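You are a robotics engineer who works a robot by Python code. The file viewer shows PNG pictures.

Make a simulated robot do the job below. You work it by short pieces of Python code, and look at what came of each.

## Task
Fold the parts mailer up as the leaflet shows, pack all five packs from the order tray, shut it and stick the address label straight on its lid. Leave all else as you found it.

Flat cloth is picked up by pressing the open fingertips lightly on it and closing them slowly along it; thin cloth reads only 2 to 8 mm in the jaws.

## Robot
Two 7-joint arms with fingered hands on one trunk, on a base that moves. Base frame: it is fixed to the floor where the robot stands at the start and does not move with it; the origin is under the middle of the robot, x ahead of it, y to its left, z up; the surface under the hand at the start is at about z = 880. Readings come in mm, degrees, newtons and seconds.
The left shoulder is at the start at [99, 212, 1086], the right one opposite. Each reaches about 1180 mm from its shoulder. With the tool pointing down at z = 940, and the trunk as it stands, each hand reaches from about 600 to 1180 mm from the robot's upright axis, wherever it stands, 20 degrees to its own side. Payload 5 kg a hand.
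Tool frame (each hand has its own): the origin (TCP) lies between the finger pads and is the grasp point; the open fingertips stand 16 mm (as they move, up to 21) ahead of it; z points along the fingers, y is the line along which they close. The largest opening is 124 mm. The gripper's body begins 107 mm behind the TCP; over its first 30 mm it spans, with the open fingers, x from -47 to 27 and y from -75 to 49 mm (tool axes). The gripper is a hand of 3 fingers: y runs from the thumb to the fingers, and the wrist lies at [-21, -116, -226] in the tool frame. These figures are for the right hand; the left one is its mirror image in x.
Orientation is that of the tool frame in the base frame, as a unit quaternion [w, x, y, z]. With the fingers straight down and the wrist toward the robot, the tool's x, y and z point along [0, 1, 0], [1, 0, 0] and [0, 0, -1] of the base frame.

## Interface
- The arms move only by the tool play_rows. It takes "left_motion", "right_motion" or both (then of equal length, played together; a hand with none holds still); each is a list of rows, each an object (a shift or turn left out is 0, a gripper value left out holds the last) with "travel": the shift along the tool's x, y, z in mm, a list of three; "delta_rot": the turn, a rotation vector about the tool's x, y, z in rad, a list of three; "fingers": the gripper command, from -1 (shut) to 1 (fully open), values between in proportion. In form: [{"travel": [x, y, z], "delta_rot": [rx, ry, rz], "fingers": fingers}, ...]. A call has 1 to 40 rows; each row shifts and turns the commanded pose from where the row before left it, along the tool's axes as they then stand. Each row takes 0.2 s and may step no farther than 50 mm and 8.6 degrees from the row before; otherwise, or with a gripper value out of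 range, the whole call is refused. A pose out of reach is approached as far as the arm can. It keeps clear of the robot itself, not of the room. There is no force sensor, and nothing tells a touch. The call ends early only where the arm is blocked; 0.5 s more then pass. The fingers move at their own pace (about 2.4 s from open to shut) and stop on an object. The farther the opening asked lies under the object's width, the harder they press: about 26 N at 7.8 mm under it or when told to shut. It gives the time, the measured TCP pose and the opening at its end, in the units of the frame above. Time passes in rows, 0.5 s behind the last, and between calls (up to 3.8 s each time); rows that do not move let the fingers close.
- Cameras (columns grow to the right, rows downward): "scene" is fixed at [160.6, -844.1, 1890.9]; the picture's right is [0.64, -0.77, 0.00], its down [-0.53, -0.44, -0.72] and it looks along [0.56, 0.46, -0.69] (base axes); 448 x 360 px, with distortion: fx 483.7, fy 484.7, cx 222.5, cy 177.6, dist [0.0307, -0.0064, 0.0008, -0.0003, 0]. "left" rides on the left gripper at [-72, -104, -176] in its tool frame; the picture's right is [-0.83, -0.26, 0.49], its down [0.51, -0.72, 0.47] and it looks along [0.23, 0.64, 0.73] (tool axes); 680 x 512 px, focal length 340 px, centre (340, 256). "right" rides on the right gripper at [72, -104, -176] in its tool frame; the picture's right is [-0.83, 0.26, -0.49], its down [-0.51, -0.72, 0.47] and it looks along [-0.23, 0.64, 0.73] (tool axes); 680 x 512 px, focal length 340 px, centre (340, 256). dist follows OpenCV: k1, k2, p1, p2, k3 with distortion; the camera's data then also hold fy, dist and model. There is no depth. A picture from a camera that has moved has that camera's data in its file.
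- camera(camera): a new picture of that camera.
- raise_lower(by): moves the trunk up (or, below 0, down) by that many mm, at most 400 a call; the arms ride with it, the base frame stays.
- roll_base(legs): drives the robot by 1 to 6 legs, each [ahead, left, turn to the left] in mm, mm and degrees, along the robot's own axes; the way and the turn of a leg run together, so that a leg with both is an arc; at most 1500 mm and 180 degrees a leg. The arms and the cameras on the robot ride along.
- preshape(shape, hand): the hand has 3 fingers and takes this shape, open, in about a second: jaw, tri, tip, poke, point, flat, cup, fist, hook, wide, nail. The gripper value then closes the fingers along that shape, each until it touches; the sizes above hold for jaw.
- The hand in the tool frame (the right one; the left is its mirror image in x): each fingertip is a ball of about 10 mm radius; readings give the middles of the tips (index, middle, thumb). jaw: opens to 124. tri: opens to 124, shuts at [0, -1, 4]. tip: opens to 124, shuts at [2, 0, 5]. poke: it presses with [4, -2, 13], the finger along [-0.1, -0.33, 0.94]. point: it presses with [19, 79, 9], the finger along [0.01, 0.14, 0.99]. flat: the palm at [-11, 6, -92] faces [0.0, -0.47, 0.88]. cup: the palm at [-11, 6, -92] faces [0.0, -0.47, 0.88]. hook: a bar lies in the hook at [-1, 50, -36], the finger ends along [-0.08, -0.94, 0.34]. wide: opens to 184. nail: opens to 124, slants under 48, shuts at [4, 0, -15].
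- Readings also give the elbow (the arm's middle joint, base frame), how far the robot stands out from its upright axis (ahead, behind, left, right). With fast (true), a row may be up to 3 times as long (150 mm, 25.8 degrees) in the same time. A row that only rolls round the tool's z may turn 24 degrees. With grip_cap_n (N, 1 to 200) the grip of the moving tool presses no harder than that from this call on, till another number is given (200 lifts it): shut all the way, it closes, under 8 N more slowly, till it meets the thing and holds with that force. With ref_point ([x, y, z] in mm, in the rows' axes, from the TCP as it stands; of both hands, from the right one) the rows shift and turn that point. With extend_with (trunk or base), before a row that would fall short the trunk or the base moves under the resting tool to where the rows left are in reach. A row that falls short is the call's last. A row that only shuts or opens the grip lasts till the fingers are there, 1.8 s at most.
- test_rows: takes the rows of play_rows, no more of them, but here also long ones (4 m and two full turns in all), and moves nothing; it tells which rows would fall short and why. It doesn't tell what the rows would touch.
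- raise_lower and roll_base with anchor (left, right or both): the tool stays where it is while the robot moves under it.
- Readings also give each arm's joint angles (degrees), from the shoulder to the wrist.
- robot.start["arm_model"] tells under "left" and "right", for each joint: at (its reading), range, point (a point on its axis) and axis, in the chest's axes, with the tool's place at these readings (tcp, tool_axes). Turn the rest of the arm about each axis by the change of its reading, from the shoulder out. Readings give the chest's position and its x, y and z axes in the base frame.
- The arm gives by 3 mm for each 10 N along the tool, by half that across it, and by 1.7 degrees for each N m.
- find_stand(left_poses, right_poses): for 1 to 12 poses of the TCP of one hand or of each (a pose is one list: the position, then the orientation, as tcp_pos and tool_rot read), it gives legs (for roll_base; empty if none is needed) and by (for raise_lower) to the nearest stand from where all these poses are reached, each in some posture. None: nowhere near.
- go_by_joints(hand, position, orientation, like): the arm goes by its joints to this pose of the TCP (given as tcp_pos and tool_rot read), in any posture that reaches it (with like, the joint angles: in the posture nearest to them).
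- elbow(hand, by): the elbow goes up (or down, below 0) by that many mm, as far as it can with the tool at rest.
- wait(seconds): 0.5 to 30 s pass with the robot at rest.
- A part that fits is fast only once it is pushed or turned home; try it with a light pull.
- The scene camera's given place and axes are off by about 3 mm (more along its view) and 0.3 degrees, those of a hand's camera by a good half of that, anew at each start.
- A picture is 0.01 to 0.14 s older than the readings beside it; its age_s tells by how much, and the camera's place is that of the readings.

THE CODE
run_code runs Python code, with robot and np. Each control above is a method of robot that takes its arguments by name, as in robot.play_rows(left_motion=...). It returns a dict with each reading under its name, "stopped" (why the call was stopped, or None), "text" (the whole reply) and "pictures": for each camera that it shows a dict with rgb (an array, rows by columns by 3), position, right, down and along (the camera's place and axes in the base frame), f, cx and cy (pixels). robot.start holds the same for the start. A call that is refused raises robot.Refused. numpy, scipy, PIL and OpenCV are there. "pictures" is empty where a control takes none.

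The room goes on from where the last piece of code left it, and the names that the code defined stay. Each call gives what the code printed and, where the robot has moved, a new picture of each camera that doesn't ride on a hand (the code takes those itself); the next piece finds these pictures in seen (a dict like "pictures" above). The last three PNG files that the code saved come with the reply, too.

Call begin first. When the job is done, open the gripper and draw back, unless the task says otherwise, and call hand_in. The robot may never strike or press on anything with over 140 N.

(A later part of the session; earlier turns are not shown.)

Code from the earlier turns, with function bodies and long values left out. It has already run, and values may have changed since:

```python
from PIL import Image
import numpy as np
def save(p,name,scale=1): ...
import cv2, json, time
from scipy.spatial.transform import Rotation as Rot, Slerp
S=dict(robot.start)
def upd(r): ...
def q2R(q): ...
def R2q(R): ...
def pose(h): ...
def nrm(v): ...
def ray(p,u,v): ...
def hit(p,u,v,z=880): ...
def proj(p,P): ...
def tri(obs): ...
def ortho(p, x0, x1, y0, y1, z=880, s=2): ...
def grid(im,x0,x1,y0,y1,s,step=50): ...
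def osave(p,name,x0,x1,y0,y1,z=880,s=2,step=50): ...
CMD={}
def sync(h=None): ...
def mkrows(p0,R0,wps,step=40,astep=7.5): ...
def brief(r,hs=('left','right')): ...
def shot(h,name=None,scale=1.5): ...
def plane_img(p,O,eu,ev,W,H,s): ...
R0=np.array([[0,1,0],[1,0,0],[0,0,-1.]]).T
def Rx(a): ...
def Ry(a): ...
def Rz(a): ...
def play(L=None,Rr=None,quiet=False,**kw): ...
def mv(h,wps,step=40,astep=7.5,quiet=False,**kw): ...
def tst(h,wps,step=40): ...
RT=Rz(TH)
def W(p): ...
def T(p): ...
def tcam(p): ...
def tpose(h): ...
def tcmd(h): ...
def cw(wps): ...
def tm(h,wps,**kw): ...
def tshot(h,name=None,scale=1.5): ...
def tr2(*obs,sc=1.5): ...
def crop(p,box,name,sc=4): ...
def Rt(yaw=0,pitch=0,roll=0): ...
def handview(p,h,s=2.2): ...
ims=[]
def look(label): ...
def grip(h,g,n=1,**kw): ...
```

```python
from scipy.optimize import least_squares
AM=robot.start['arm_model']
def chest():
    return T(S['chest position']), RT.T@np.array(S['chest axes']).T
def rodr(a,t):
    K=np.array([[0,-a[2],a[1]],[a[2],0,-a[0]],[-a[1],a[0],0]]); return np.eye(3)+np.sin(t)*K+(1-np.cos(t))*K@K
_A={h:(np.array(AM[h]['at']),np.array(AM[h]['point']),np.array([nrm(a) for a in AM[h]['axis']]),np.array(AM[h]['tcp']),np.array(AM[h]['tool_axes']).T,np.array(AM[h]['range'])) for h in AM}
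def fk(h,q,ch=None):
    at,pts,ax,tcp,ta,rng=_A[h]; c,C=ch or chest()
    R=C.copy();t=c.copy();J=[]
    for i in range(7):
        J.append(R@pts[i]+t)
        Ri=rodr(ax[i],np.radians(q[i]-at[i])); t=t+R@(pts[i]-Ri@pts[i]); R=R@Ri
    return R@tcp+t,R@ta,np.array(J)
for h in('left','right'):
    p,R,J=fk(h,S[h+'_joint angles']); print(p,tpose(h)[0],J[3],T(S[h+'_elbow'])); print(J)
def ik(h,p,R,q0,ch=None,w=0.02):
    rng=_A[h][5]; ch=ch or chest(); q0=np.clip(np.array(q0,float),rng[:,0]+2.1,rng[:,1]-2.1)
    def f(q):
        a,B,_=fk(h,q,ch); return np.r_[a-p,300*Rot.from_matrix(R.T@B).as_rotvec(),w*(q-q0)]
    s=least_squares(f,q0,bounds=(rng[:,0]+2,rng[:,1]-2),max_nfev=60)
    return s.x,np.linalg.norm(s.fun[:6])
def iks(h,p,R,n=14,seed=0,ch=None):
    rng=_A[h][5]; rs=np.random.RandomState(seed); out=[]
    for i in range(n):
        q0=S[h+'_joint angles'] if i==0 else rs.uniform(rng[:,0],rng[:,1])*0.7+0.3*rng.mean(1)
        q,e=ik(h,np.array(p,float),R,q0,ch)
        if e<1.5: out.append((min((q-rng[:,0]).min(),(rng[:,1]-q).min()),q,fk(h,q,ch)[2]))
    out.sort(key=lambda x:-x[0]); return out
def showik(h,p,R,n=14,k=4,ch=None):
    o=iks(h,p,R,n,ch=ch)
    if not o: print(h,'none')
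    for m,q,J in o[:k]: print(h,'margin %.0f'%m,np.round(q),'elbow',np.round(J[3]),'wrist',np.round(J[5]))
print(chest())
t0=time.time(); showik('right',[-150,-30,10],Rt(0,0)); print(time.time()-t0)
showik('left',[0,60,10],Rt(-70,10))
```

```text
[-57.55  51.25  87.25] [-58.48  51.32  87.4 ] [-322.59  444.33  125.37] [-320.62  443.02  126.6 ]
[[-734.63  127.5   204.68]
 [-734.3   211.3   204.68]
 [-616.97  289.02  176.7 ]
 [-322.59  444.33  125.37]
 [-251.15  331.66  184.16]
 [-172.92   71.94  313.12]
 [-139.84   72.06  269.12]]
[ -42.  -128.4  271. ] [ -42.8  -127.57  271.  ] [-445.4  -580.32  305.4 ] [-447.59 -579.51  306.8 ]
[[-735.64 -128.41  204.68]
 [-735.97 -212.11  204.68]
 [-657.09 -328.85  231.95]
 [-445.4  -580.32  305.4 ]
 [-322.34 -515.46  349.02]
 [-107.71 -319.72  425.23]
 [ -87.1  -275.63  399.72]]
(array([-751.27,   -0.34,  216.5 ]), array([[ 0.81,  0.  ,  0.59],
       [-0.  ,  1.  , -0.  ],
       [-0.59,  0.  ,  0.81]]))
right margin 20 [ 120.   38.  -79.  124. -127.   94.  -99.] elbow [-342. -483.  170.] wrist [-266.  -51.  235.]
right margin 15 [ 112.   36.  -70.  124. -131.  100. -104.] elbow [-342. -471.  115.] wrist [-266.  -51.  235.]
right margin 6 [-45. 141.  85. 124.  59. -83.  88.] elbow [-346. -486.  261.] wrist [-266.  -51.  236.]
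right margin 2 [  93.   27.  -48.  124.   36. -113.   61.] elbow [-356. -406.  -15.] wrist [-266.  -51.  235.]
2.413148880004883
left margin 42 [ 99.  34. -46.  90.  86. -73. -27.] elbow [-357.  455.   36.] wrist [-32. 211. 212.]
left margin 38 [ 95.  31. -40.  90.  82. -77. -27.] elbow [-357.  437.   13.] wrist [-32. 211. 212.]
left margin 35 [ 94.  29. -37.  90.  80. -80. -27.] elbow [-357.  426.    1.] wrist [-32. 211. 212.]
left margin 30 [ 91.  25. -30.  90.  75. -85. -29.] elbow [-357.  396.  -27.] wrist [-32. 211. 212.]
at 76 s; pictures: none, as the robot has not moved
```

```python
tm('left',[([-20,160,120],Rt(-45,10))])
tm('right',[([-100,-160,160],Rt(20,15))])
r=upd(robot.raise_lower(by=170)); print(r['text']); sync(); print(chest())
showik('right',[-150,-30,10],Rt(0,0)); showik('left',[0,60,10],Rt(-70,10))
```

```text
t=78.1 stopped=None
  left pos [764.7, -210.1, 999.4] rot [0.083, 0.958, 0.274, 0.025] open 0.0 j [106.7, 47.4, -47.9, 101.6, 79.3, -72.1, 2.2]
   err [ 2.36 -0.41 -0.6 ] 0.3 deg
t=80.2 stopped=None
  right pos [611.7, -501.5, 1041.0] rot [0.086, 0.658, 0.742, 0.098] open 0.0 j [-17.6, 121.5, 67.2, 122.7, 69.4, -50.8, 55.4]
   err [0.83 1.2  1.  ] 0.2 deg
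time_s: 82.9
left_tcp_pos: [764.8, -212.8, 1166.3]
left_tool_rot: [0.082, 0.958, 0.273, 0.022]
left_opening: 0.0
left_shape: tip
left_fingertips: [[-5.0, 4.5, 5.0], [12.7, -3.4, -71.7], [0.5, -7.8, 2.8]]
left_joint angles: [91.1, 38.6, -35.6, 96.3, 72.8, -81.1, -2.7]
left_elbow: [467.5, 201.6, 1108.9]
right_tcp_pos: [611.3, -503.2, 1209.3]
right_tool_rot: [0.085, 0.658, 0.742, 0.098]
right_opening: 0.0
right_shape: jaw
right_fingertips: [[4.5, 5.8, 4.4], [-14.6, 2.0, 2.7], [-1.6, -6.1, 1.7]]
right_joint angles: [-8.1, 133.1, 40.1, 118.3, 73.7, -33.0, 61.0]
right_elbow: [84.6, -773.8, 1517.1]
trunk travel left (down, up): [-443.0, 120.0]
robot x, y, heading: [-66.3, -174.4, -14.0]
stands out: [861.0, 260.0, 591.0, 640.0]
chest position: [-15.4, -189.7, 1257.5]
chest axes: [[0.8705, -0.2093, -0.4455], [0.2338, 0.9723, 0.0001], [0.4331, -0.1042, 0.8953]]
(array([-781.48,    0.53,  377.5 ]), array([[ 0.9 ,  0.  ,  0.45],
       [-0.  ,  1.  , -0.  ],
       [-0.45,  0.  ,  0.9 ]]))
right margin 20 [  96.   38.  -83.  117. -144.   85. -101.] elbow [-390. -477.  230.] wrist [-266.  -51.  235.]
right margin 16 [  85.   36.  -71.  117. -148.   90. -108.] elbow [-410. -465.  167.] wrist [-266.  -51.  235.]
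right margin 13 [  57.   17.  -36.  117.   10. -102.   40.] elbow [-501. -332.  -14.] wrist [-266.  -51.  235.]
right margin 13 [  57.   17.  -36.  117.   10. -102.   40.] elbow [-502. -330.  -15.] wrist [-266.  -51.  235.]
left margin 46 [ 76.  28. -41.  81.  79. -69. -40.] elbow [-413.  413.  109.] wrist [-32. 211. 212.]
left margin 43 [ 74.  25. -36.  81.  75. -72. -40.] elbow [-417.  397.   92.] wrist [-32. 211. 212.]
left margin 41 [ 114.   38. -105.   81.  -54.   34.  131.] elbow [-363.  476.  341.] wrist [-32. 211. 212.]
left margin 38 [ 72.  22. -30.  81.  71. -77. -42.] elbow [-421.  374.   74.] wrist [-32. 211. 212.]
at 83 s; pictures: scene
```

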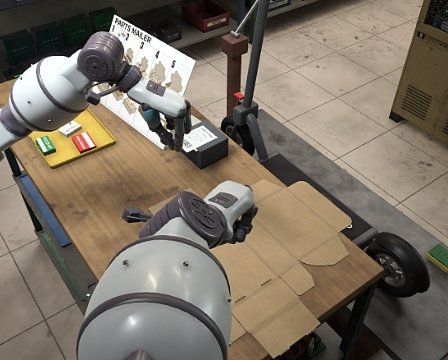

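```python
def gj(h,p,R,like=None):
    a=dict(hand=h,position=[float(x) for x in W(p)],orientation=R2q(RT@R))
    if like is not None: a['like']=[float(x) for x in like]
    r=upd(robot.go_by_joints(**a)); brief(r,[h]); CMD[h]=(W(p),RT@R)
    if r['stopped']: sync(h)
    return r
def shape(h,s): upd(robot.preshape(shape=s,hand=h))
def tips(h):
    p,R=tpose(h); return np.array([p+R@np.array(t) for t in S[h+'_fingertips']])
def gval(mm,full=124): return float(np.clip(2*mm/full-1,-1,1))
def st(h):
    p,R=tpose(h); pc,Rc=tcmd(h)
    print(h,'tcp',p,'err',p-pc,'rot err',np.degrees(Rot.from_matrix(R@Rc.T).as_rotvec()),'open',S[h+'_opening'],'tips',np.round(tips(h),1).tolist(),'elb',np.round(T(S[h+'_elbow'])))
gj('right',[-130,-170,260],Rt(15,10),like=[80,50,-45,110,55,-80,35])
shape('left','jaw'); grip('left',gval(50),3)
tm('left',[([30,70,100],Rt(-75,0)),([30,70,35],Rt(-75,0))])
for z in [30,25,22,20,18]:
    tm('left',[([30,70,z],None)],quiet=True); st('left')
```

```text
t=90.9 stopped=None
  right pos [578.1, -504.9, 1141.5] rot [0.059, 0.695, 0.714, 0.063] open 0.0 j [107.4, 57.9, -67.3, 123.1, 59.0, -74.0, 50.1]
t=96.3 stopped=None
  left pos [790.9, -308.3, 917.7] rot [0.002, 1.0, 0.015, 0.003] open 49.4 j [85.6, 24.2, -45.9, 71.0, 77.9, -78.3, -43.6]
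   err [0.6  0.48 2.7 ] 0.4 deg
left tcp [29.76 71.87 33.2 ] err [-0.24  1.87  3.2 ] rot err [-0.14 -0.39  0.02] open 49.4 tips [[30.2, 36.7, 28.7], [52.9, 42.3, 28.0], [20.2, 107.8, 28.3]] elb [-372.  382.  160.]
left tcp [29.43 72.   26.8 ] err [-0.57  2.    1.8 ] rot err [-0.14 -0.39  0.02] open 49.4 tips [[29.9, 36.8, 22.3], [52.6, 42.5, 21.6], [19.8, 107.9, 21.9]] elb [-370.  384.  156.]
left tcp [29.76 71.46 23.9 ] err [-0.24  1.46  1.9 ] rot err [-0.14 -0.39  0.02] open 49.4 tips [[30.2, 36.3, 19.4], [52.9, 41.9, 18.7], [20.2, 107.4, 19.0]] elb [-368.  383.  157.]
left tcp [30.02 72.96 22.8 ] err [0.02 2.96 2.8 ] rot err [-0.14 -0.39  0.02] open 49.4 tips [[30.5, 37.8, 18.3], [53.2, 43.4, 17.6], [20.4, 108.9, 17.9]] elb [-368.  383.  157.]
left tcp [30.18 71.87 21.  ] err [0.18 1.87 3.  ] rot err [-0.14 -0.39  0.02] open 49.4 tips [[30.6, 36.7, 16.5], [53.3, 42.3, 15.8], [20.6, 107.8, 16.1]] elb [-370.  382.  154.]
at 99 s; pictures: scene
```

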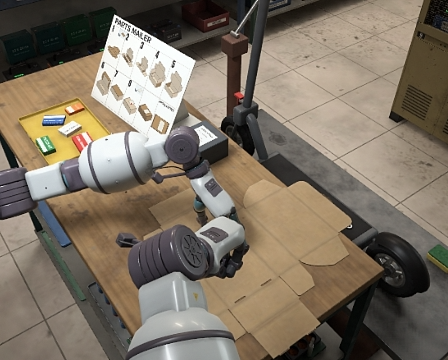

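```python
for z in [16,14,12,10,8]:
    tm('left',[([30,70,z],None)],quiet=True); st('left')
pl=tshot('left','l.png')
```

```text
left tcp [29.14 72.76 19.8 ] err [-0.86  2.76  3.8 ] rot err [-0.25 -0.42  0.02] open 49.4 tips [[29.6, 37.5, 15.4], [52.3, 43.2, 14.7], [19.5, 108.7, 14.9]] elb [-371.  384.  156.]
left tcp [29.09 72.54 19.5 ] err [-0.91  2.54  5.5 ] rot err [-0.14 -0.39  0.02] open 49.4 tips [[29.6, 37.3, 15.0], [52.3, 43.0, 14.3], [19.5, 108.5, 14.6]] elb [-371.  384.  156.]
left tcp [29.1  72.95 19.3 ] err [-0.9   2.95  7.3 ] rot err [-0.11 -0.5   0.02] open 50.2 tips [[29.6, 37.8, 14.8], [52.3, 43.4, 14.2], [19.5, 108.9, 14.4]] elb [-369.  386.  154.]
left tcp [30.02 72.96 19.6 ] err [0.02 2.96 9.6 ] rot err [-0.11 -0.5   0.02] open 50.4 tips [[30.5, 37.8, 15.1], [53.2, 43.4, 14.5], [20.4, 108.9, 14.7]] elb [-369.  386.  154.]
left tcp [29.61 72.97 19.6 ] err [-0.39  2.97 11.6 ] rot err [ 0.14 -0.56 -0.1 ] open 51.0 tips [[31.4, 38.5, 14.6], [52.7, 43.4, 14.4], [20.2, 107.6, 17.0]] elb [-369.  386.  154.]
at 101 s; pictures: scene, l.png
```

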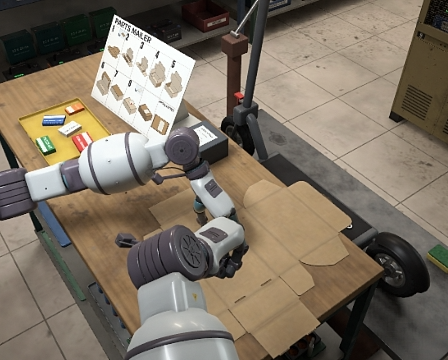

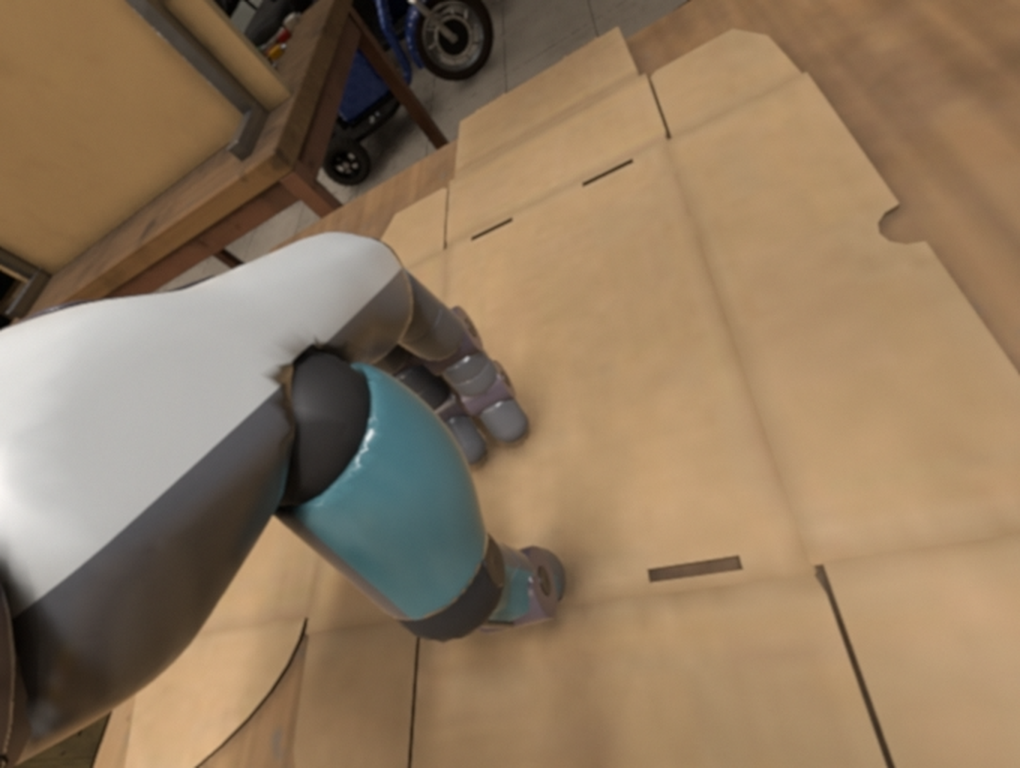

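```python
tm('left',[([30,70,13],None)],quiet=True); st('left')
shape('right','nail'); grip('right',gval(42),4)
Rn=Rt(0,6)
tm('right',[([-135,-55,100],Rn),([-135,-55,20],Rn)])
print(S['right_fingertips'])
for z in [12,8,5,3,1]:
    tm('right',[([-135,-55,z],None)],quiet=True); st('right')
pl=tshot('left','l.png'); pr=tshot('right','r.png')
```

```text
left tcp [29.85 72.82 19.6 ] err [-0.15  2.82  6.6 ] rot err [ 0.11 -0.44 -0.21] open 50.9 tips [[30.9, 36.7, 14.0], [52.9, 43.2, 14.3], [20.5, 107.5, 17.0]] elb [-369.  386.  154.]
t=108.0 stopped=None
  right pos [601.0, -392.6, 900.8] rot [0.042, 0.783, 0.619, 0.033] open 43.0 j [93.8, 40.8, -81.6, 119.2, 29.9, -82.7, 78.5]
   err [ 0.03 -0.13  0.8 ] 0.1 deg
[[2.2, 31.1, -14.3], [-12.4, -3.6, -57.8], [4.1, -32.4, -16.9]]
right tcp [-133.38  -54.75   12.6 ] err [1.62 0.25 0.6 ] rot err [-0.02 -0.12  0.05] open 43.0 tips [[-104.0, -52.5, 30.1], [-143.1, -67.1, 69.7], [-167.4, -50.7, 25.9]] elb [-409. -497.  217.]
right tcp [-132.88  -55.15    9.3 ] err [ 2.12 -0.15  1.3 ] rot err [-0.02 -0.12  0.05] open 43.0 tips [[-103.5, -52.9, 26.8], [-142.6, -67.5, 66.4], [-166.9, -51.1, 22.6]] elb [-410. -497.  219.]
right tcp [-134.4   -54.38    5.2 ] err [0.6  0.62 0.2 ] rot err [-0.02 -0.12  0.05] open 43.0 tips [[-105.0, -52.1, 22.7], [-144.1, -66.8, 62.3], [-168.4, -50.3, 18.5]] elb [-408. -494.  215.]
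right tcp [-133.66  -55.74    3.3 ] err [ 1.34 -0.74  0.3 ] rot err [-0.02 -0.13 -0.04] open 43.0 tips [[-104.3, -53.6, 20.8], [-143.4, -68.1, 60.4], [-167.7, -51.6, 16.6]] elb [-411. -497.  214.]
right tcp [-134.04  -55.01    0.9 ] err [ 0.96 -0.01 -0.1 ] rot err [-0.02 -0.12  0.05] open 43.0 tips [[-104.6, -52.8, 18.4], [-143.8, -67.4, 58.0], [-168.1, -50.9, 14.2]] elb [-414. -499.  212.]
at 111 s; pictures: scene, l.png, r.png
```

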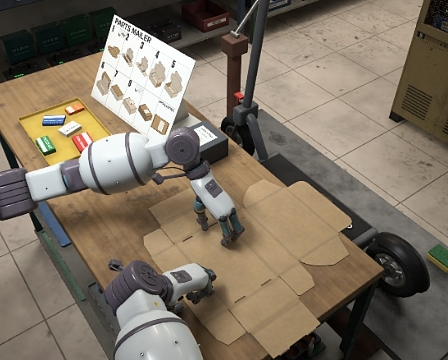

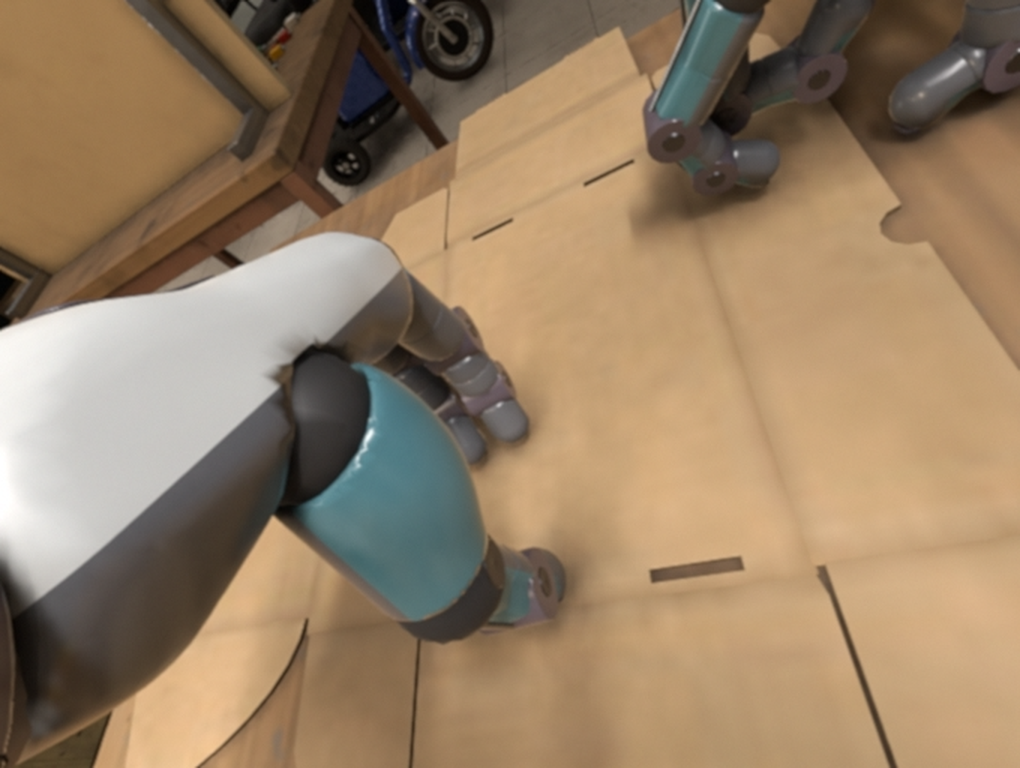

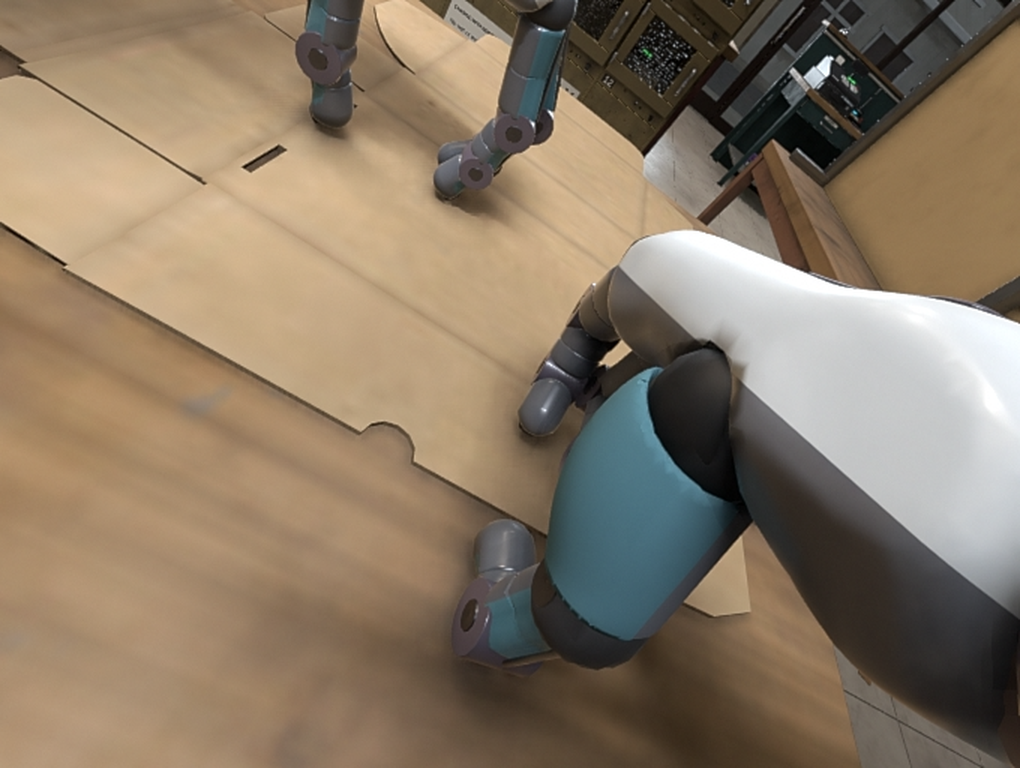

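```python
for z in [-1,-2.5,-4]:
    tm('right',[([-135,-55,z],None)],quiet=True); st('right')
pl=tshot('left'); crop(pl,(400,0,680,180),'c1.png',4)
```

```text
right tcp [-133.12  -55.     -0.5 ] err [1.88 0.   0.5 ] rot err [-0.02 -0.12  0.05] open 43.0 tips [[-103.7, -52.8, 17.0], [-142.9, -67.4, 56.6], [-167.1, -50.9, 12.8]] elb [-414. -497.  213.]
right tcp [-135.55  -55.57   -3.4 ] err [-0.55 -0.57 -0.9 ] rot err [ 0.05 -0.03  0.05] open 43.0 tips [[-106.1, -53.4, 14.1], [-145.2, -68.0, 53.7], [-169.6, -51.5, 10.0]] elb [-411. -495.  211.]
right tcp [-135.17  -55.89   -3.4 ] err [-0.17 -0.89  0.6 ] rot err [ 0.05 -0.04 -0.04] open 42.7 tips [[-105.7, -53.7, 14.1], [-144.8, -68.3, 53.7], [-169.2, -51.8, 10.0]] elb [-412. -498.  214.]
at 113 s; pictures: scene, c1.png
```

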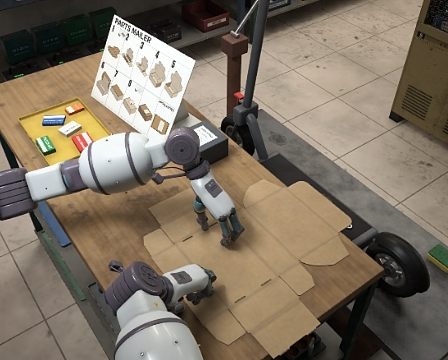

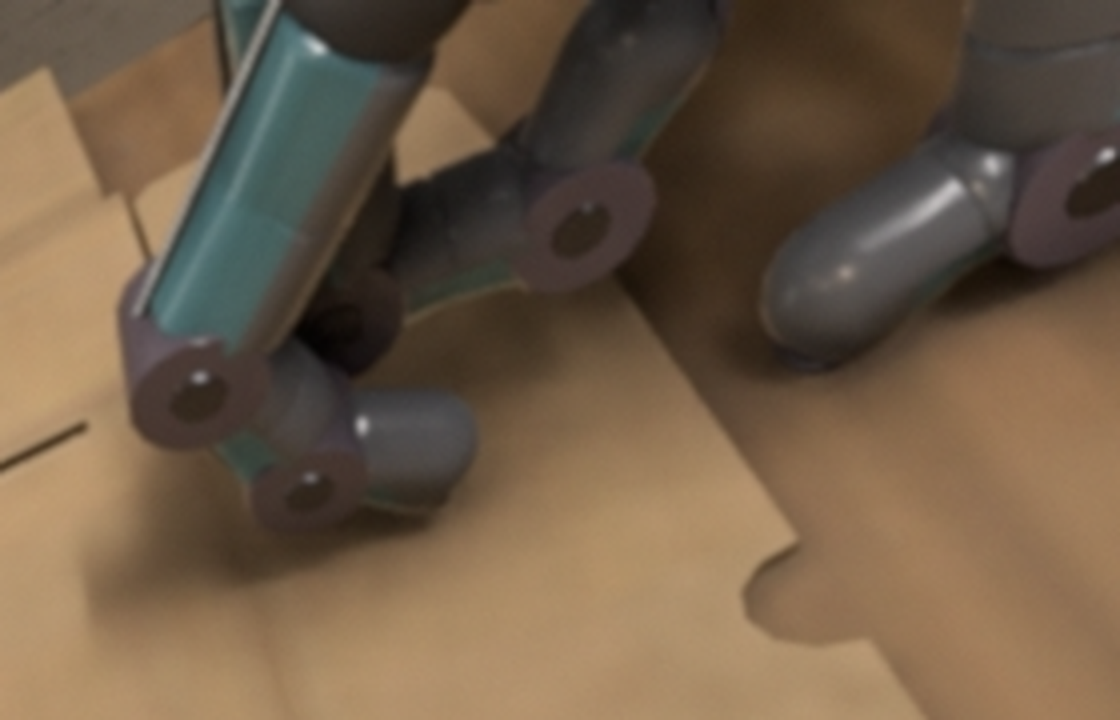

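```python
for z in [-5.5,-7]:
    tm('right',[([-135,-55,z],None)],quiet=True); st('right')
pl=tshot('left'); crop(pl,(400,0,680,180),'c1.png',4)
```

```text
right tcp [-135.53  -55.67   -3.5 ] err [-0.53 -0.67  2.  ] rot err [ 0.2   0.15 -0.1 ] open 42.6 tips [[-106.0, -53.6, 13.9], [-145.0, -68.3, 53.6], [-168.7, -53.0, 10.0]] elb [-412. -498.  214.]
right tcp [-133.94  -54.99   -4.5 ] err [1.06 0.01 2.5 ] rot err [ 0.2   0.15 -0.1 ] open 43.3 tips [[-104.5, -52.9, 12.9], [-143.4, -67.6, 52.6], [-167.1, -52.3, 9.0]] elb [-412. -498.  214.]
at 114 s; pictures: scene, c1.png
```

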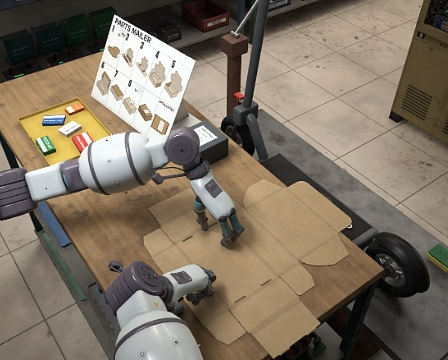

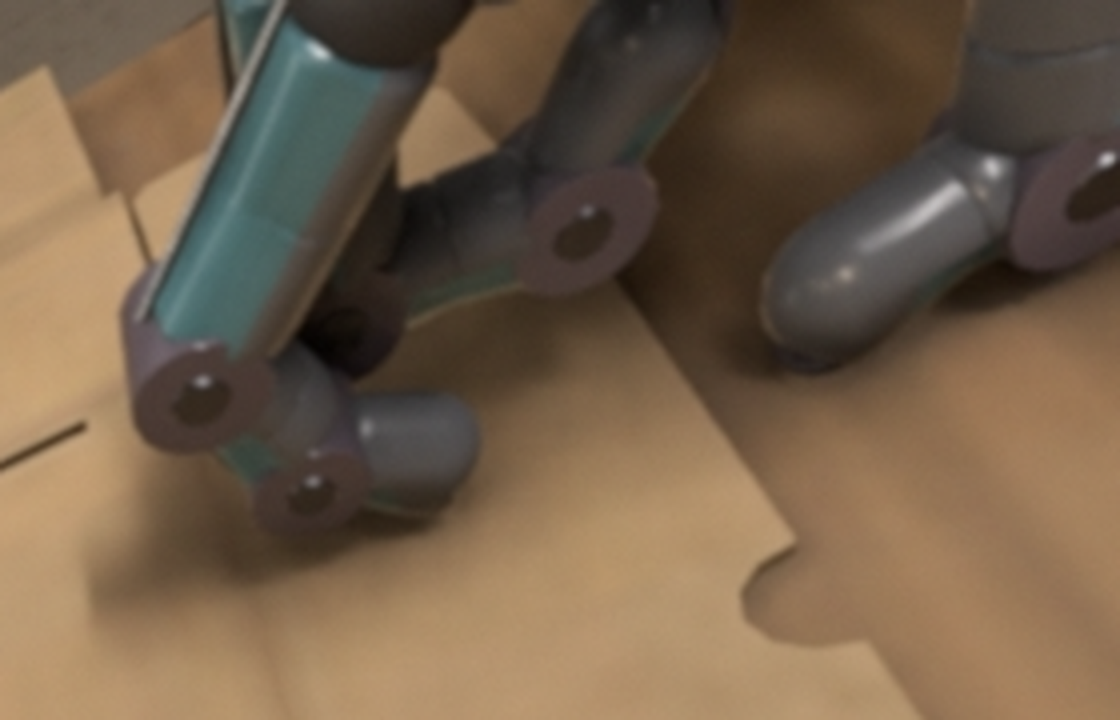

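```python
ims=[]
def cr(p,box,sc): 
    im=Image.fromarray(np.asarray(p['rgb']).astype(np.uint8)).crop(box); return np.array(im.resize((int(im.width*sc),int(im.height*sc)),Image.LANCZOS))
def sheet(ims,name,nc=2):
    ims=list(ims)
    while len(ims)%nc: ims.append(np.zeros_like(ims[0]))
    Image.fromarray(np.vstack([np.hstack(ims[i:i+nc]) for i in range(0,len(ims),nc)])).save(name)
for a in [-125,-120,-117,-114]:
    tm('right',[([a,-55,-5.3],None)],quiet=True,step=4); st('right')
    ims.append(cr(tshot('left'),(490,30,640,150),4))
sheet(ims,'c1.png'); pr=tshot('right','r.png')
```

```text
right tcp [-126.56  -54.48   -2.6 ] err [-1.56  0.52  2.7 ] rot err [0.17 0.31 0.06] open 43.5 tips [[-97.0, -52.3, 14.7], [-135.9, -67.1, 54.5], [-161.2, -50.8, 9.5]] elb [-409. -495.  216.]
right tcp [-120.69  -54.53   -2.6 ] err [-0.69  0.47  2.7 ] rot err [0.19 0.15 0.06] open 42.9 tips [[-91.2, -52.4, 14.8], [-130.2, -67.1, 54.5], [-154.5, -51.5, 9.9]] elb [-410. -494.  216.]
right tcp [-118.64  -55.38   -2.5 ] err [-1.64 -0.38  2.8 ] rot err [ 0.11  0.22 -0.11] open 42.9 tips [[-89.1, -53.3, 14.9], [-128.1, -67.9, 54.6], [-152.5, -52.2, 10.1]] elb [-409. -490.  217.]
right tcp [-114.41  -54.17   -2.1 ] err [-0.41  0.83  3.2 ] rot err [ 0.11  0.22 -0.11] open 42.7 tips [[-84.9, -52.1, 15.3], [-123.8, -66.7, 55.0], [-148.3, -51.5, 10.4]] elb [-405. -492.  217.]
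at 118 s; pictures: scene, c1.png, r.png
```

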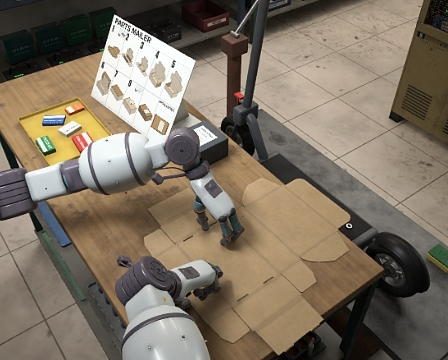

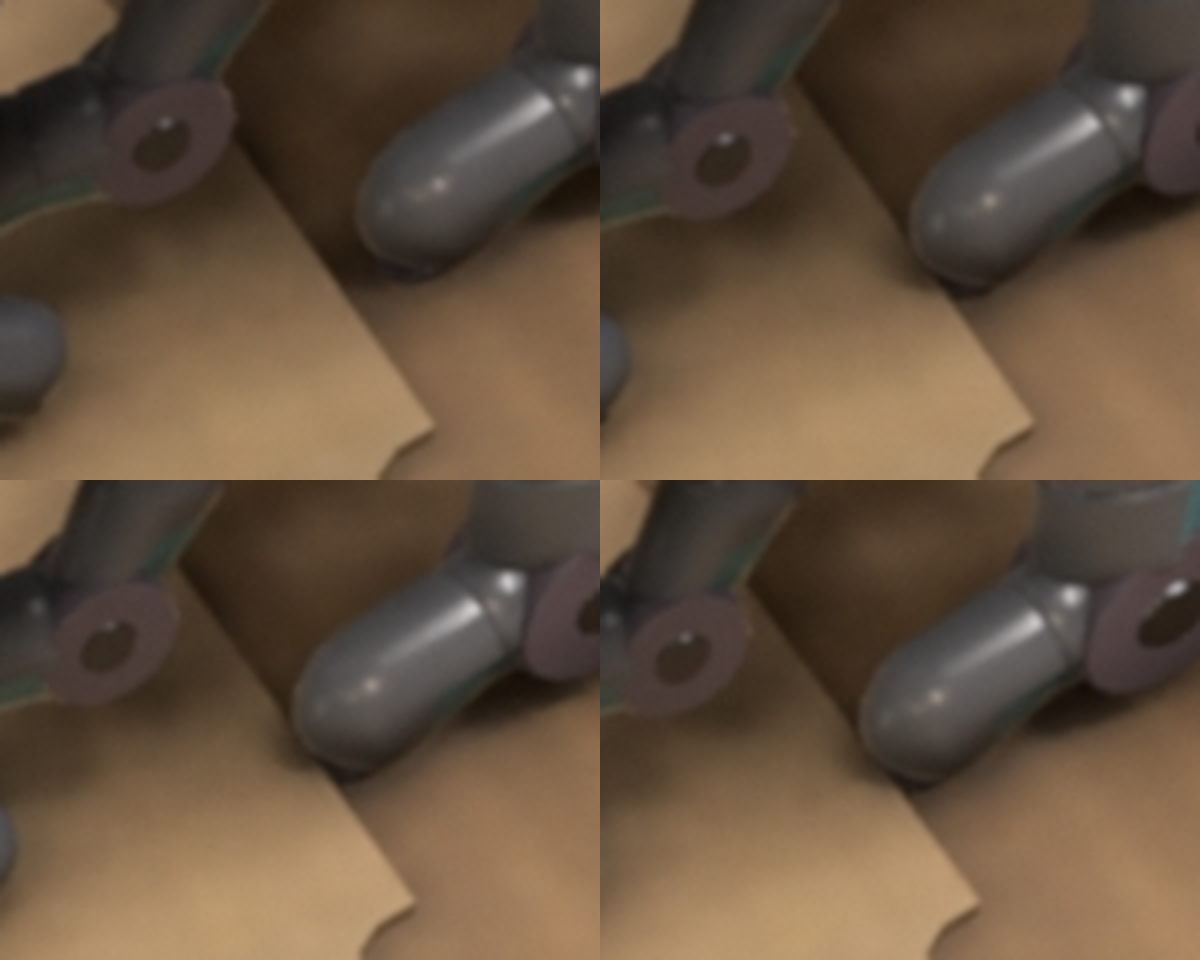

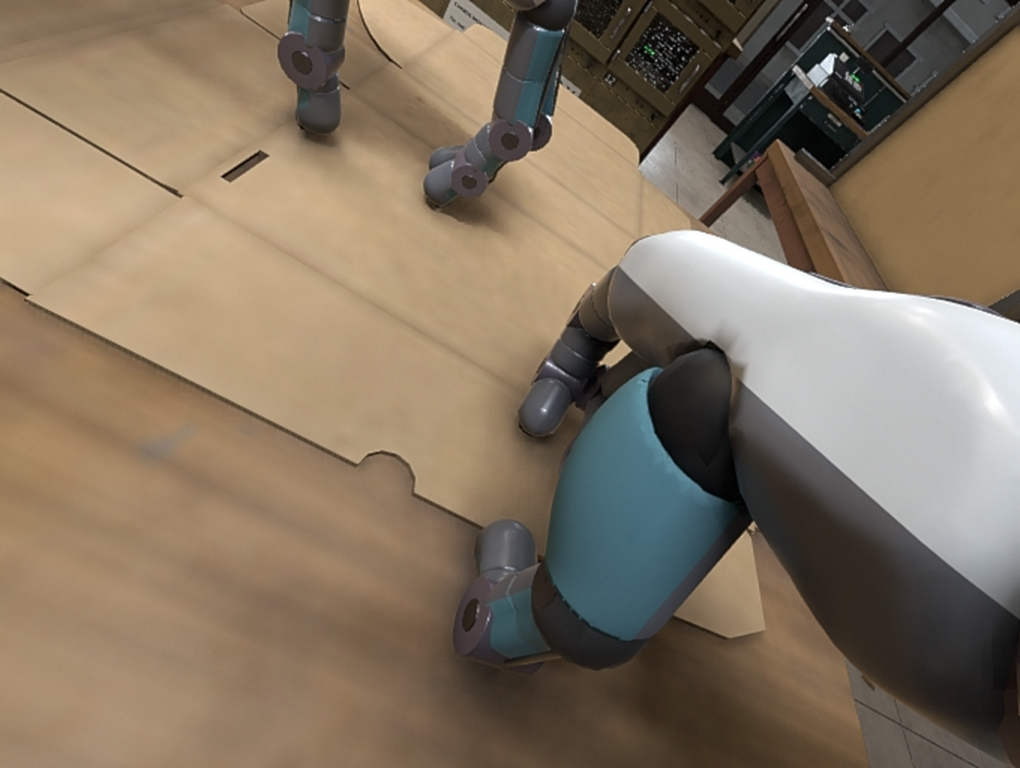

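```python
ims=[]
for a,z in [(-113.5,0),(-112.5,5),(-111,11),(-108.5,17)]:
    tm('right',[([a,-55,z],None)],quiet=True,step=3); st('right')
    ims.append(cr(tshot('left'),(490,10,640,130),4))
sheet(ims,'c1.png'); pr=tshot('right','r.png')
```

```text
right tcp [-112.5   -54.85    0.6 ] err [1.   0.15 0.6 ] rot err [ 0.06 -0.03 -0.11] open 42.0 tips [[-83.1, -52.7, 18.1], [-122.2, -67.3, 57.7], [-145.8, -51.6, 12.7]] elb [-405. -492.  217.]
right tcp [-112.6   -55.29    4.6 ] err [-0.1  -0.29 -0.4 ] rot err [ 0.05 -0.03  0.05] open 42.7 tips [[-83.2, -53.1, 22.1], [-122.2, -67.7, 61.7], [-146.1, -51.8, 17.9]] elb [-408. -494.  218.]
right tcp [-110.1   -55.42   10.1 ] err [ 0.9  -0.42 -0.9 ] rot err [ 0.05 -0.03  0.05] open 42.8 tips [[-80.7, -53.2, 27.6], [-119.7, -67.9, 67.2], [-143.2, -52.6, 22.7]] elb [-404. -492.  218.]
right tcp [-109.11  -55.28   16.  ] err [-0.61 -0.28 -1.  ] rot err [ 0.05 -0.03  0.05] open 42.8 tips [[-79.7, -53.1, 33.5], [-118.8, -67.7, 73.1], [-142.2, -52.4, 28.6]] elb [-402. -491.  230.]
at 122 s; pictures: scene, c1.png, r.png
```

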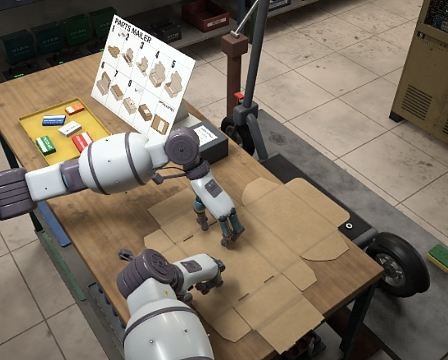

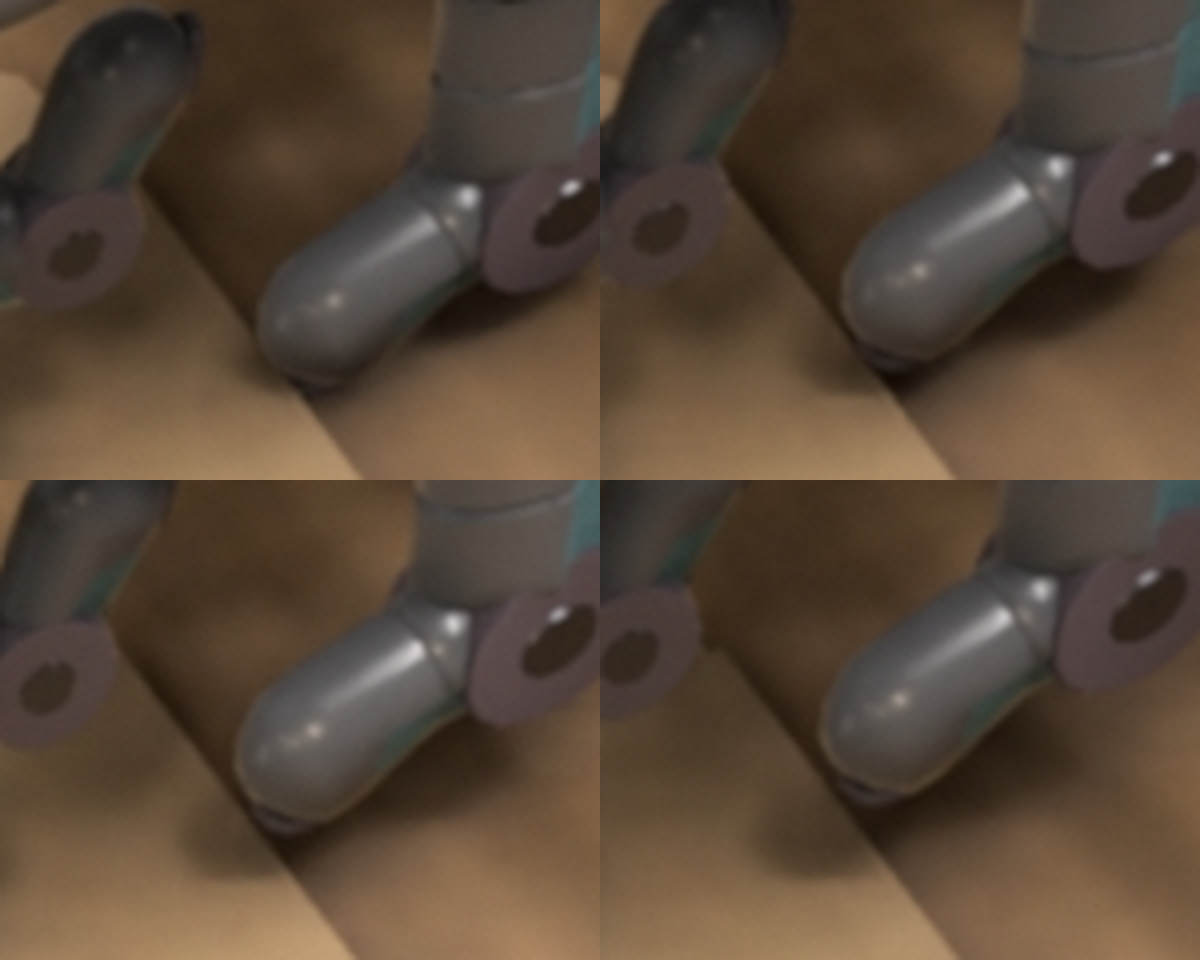

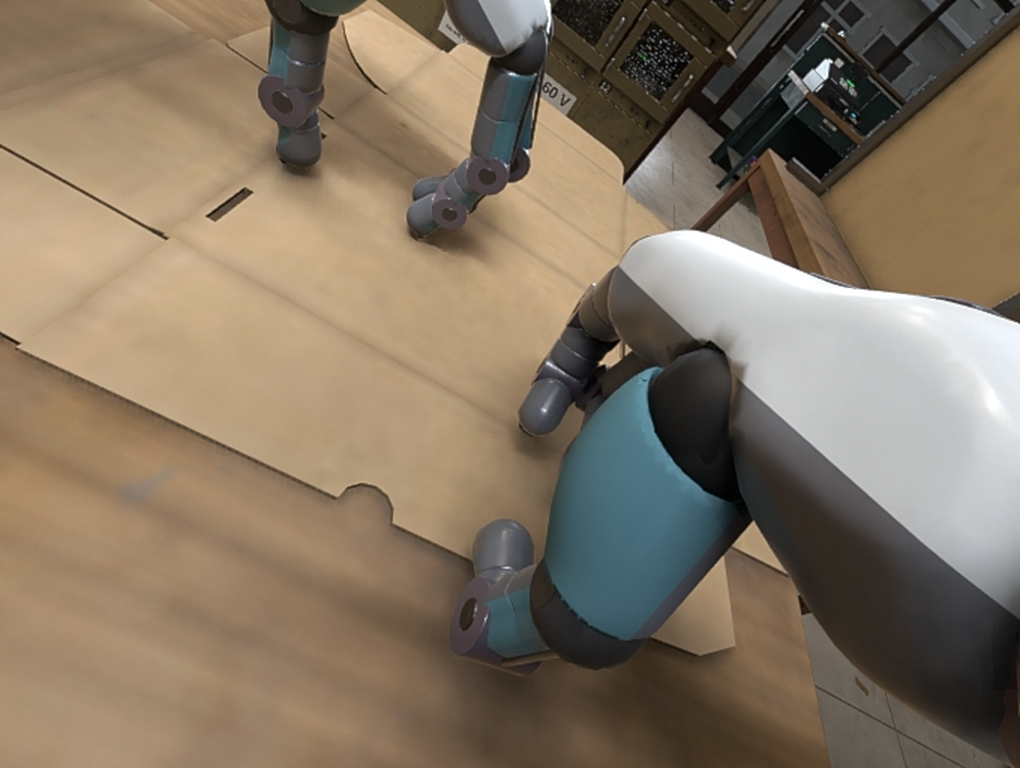

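```python
pl=tshot('left','l.png')
osave(pl,'o1.png',-200,100,-250,200,2,2); osave(pr,'o2.png',-200,100,-250,200,2,2)
```

```text
at 122 s; pictures: l.png, o1.png, o2.png
```

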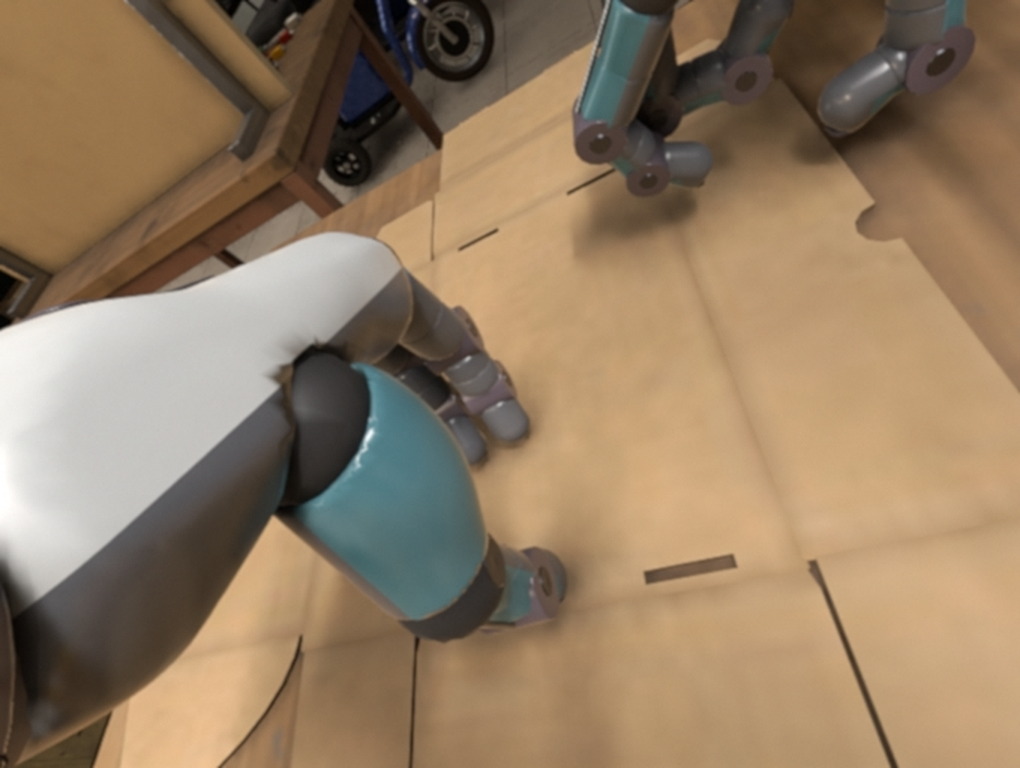

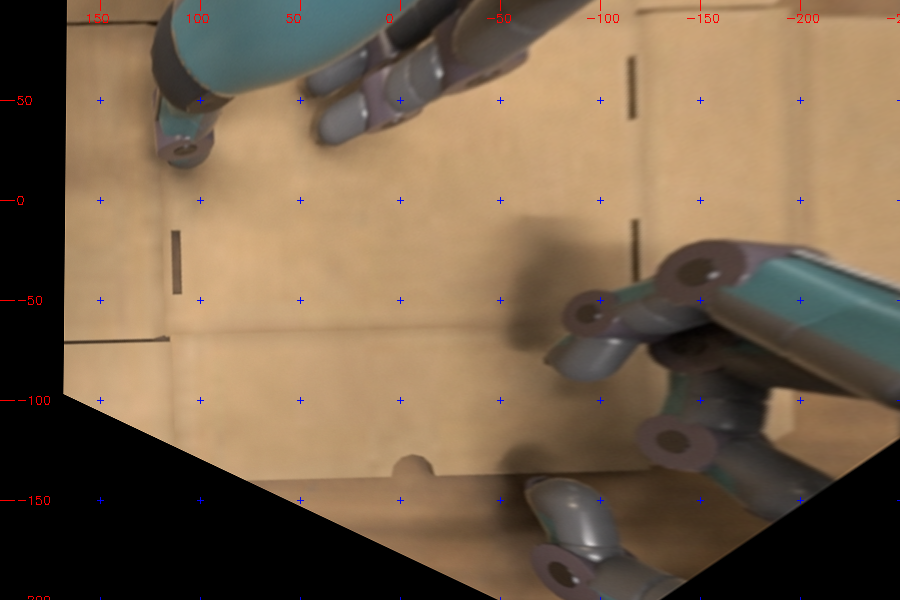

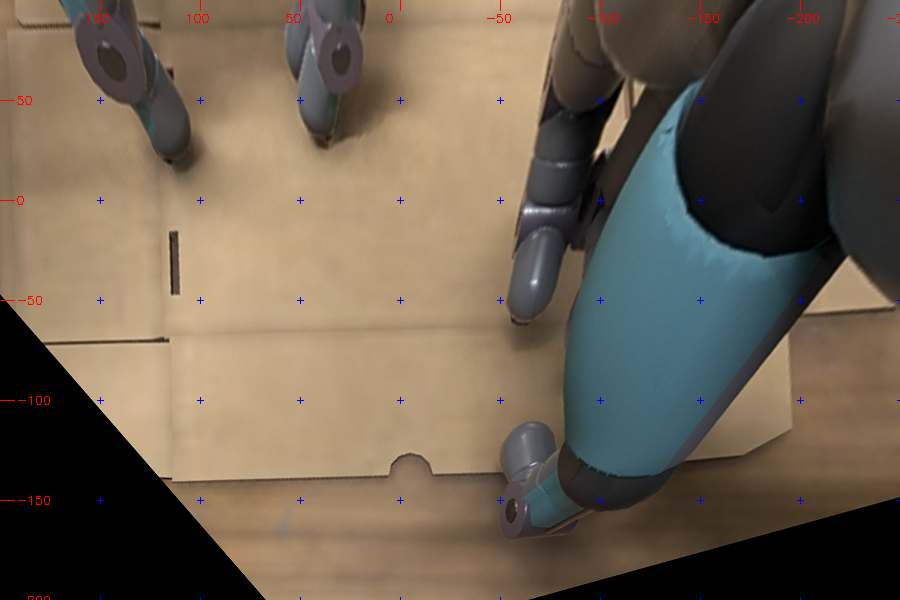

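```python
tm('right',[([-150,-70,60],None),([-200,-170,150],Rt(15,15))])
tm('left',[([30,70,45],None)],quiet=True); grip('left',1,4); print(S['left_fingertips'])
tm('left',[([25,30,45],Rt(-75,1.2)),([25,30,22],None)])
for z in [17,14,12]:
    tm('left',[([25,30,z],None)],quiet=True); st('left')
pr=tshot('right','r.png'); osave(pr,'o2.png',-350,100,-300,300,0,1.6)
showik('left',[-145,30,15],Rt(-75,1.2)); showik('right',[-290,-50,-10],Rt(0,40));  showik('right',[-290,-50,-10],Rt(25,30))
```

```text
t=123.4 stopped=None
  right pos [510.5, -488.6, 1028.8] rot [0.092, 0.689, 0.713, 0.094] open 42.8 j [98.8, 65.9, -75.1, 136.7, 39.5, -65.6, 62.7]
   err [-0.76  0.83 -1.2 ] 0.3 deg
[[-8.6, 68.5, 4.8], [15.4, 70.9, 4.5], [-0.7, -72.0, 2.2]]
t=131.0 stopped=None
  left pos [775.5, -343.9, 906.3] rot [0.01, 1.0, 0.012, 0.003] open 117.3 j [84.7, 22.1, -46.6, 71.8, 76.6, -76.4, -41.7]
   err [-0.73  2.66  4.3 ] 0.5 deg
left tcp [24.44 33.11 20.7 ] err [-0.56  3.11  3.7 ] rot err [ 0.1  -0.19 -0.21] open 117.3 tips [[33.6, -35.4, 17.2], [57.5, -31.6, 17.7], [5.4, 102.5, 17.1]] elb [-366.  367.  151.]
left tcp [24.93 31.89 16.6 ] err [-0.07  1.89  2.6 ] rot err [ 0.1  -0.19 -0.21] open 117.2 tips [[34.1, -36.6, 13.1], [58.0, -32.8, 13.6], [5.9, 101.3, 13.0]] elb [-363.  363.  150.]
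left tcp [25.01 32.42 16.1 ] err [0.01 2.42 4.1 ] rot err [-0.09 -0.36 -0.09] open 117.2 tips [[34.4, -36.1, 12.9], [57.6, -33.7, 12.4], [5.9, 101.8, 12.2]] elb [-369.  365.  147.]
left margin 40 [ 73.  34. -47. 104.  73. -75. -24.] elbow [-448.  458.  107.] wrist [-156.  152.  238.]
left margin 39 [ 72.  34. -46. 104.  73. -76. -24.] elbow [-450.  453.  100.] wrist [-156.  152.  238.]
left margin 35 [ 69.  30. -40. 104.  69. -80. -26.] elbow [-458.  432.   74.] wrist [-156.  152.  238.]
left margin 29 [ 65.  26. -34. 104.  66. -86. -28.] elbow [-467.  402.   45.] wrist [-156.  152.  238.]
right margin 6 [  27.   30.  -48.  138.  137.   70. -121.] elbow [-739. -431.  -56.] wrist [-524.  -71.   88.]
right margin 6 [  3.  -5. -21. 138. -31. -41.  15.] elbow [-924. -160.  -80.] wrist [-524.  -71.   88.]
right margin 6 [ 23.  27. -44. 138. -43. -66.  55.] elbow [-768. -406.  -68.] wrist [-524.  -71.   88.]
right margin 6 [ 24.  28. -45. 138. -43. -68.  56.] elbow [-756. -417.  -64.] wrist [-524.  -71.   88.]
right margin 4 [ 11. -13.  -3. 140.  19. -66. -32.] elbow [-857.  -99.  -87.] wrist [-474. -159.  127.]
right margin 4 [ 14.  12. -15. 140.  12. -58.  -2.] elbow [-829. -302.  -97.] wrist [-474. -159.  127.]
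right margin 4 [ 11.  -5.  -7. 140.  18. -63. -22.] elbow [-855. -168.  -99.] wrist [-474. -159.  127.]
right margin 4 [ 18.  22. -21. 140.   8. -56.  11.] elbow [-799. -379.  -78.] wrist [-474. -159.  127.]
at 133 s; pictures: scene, r.png, o2.png
```

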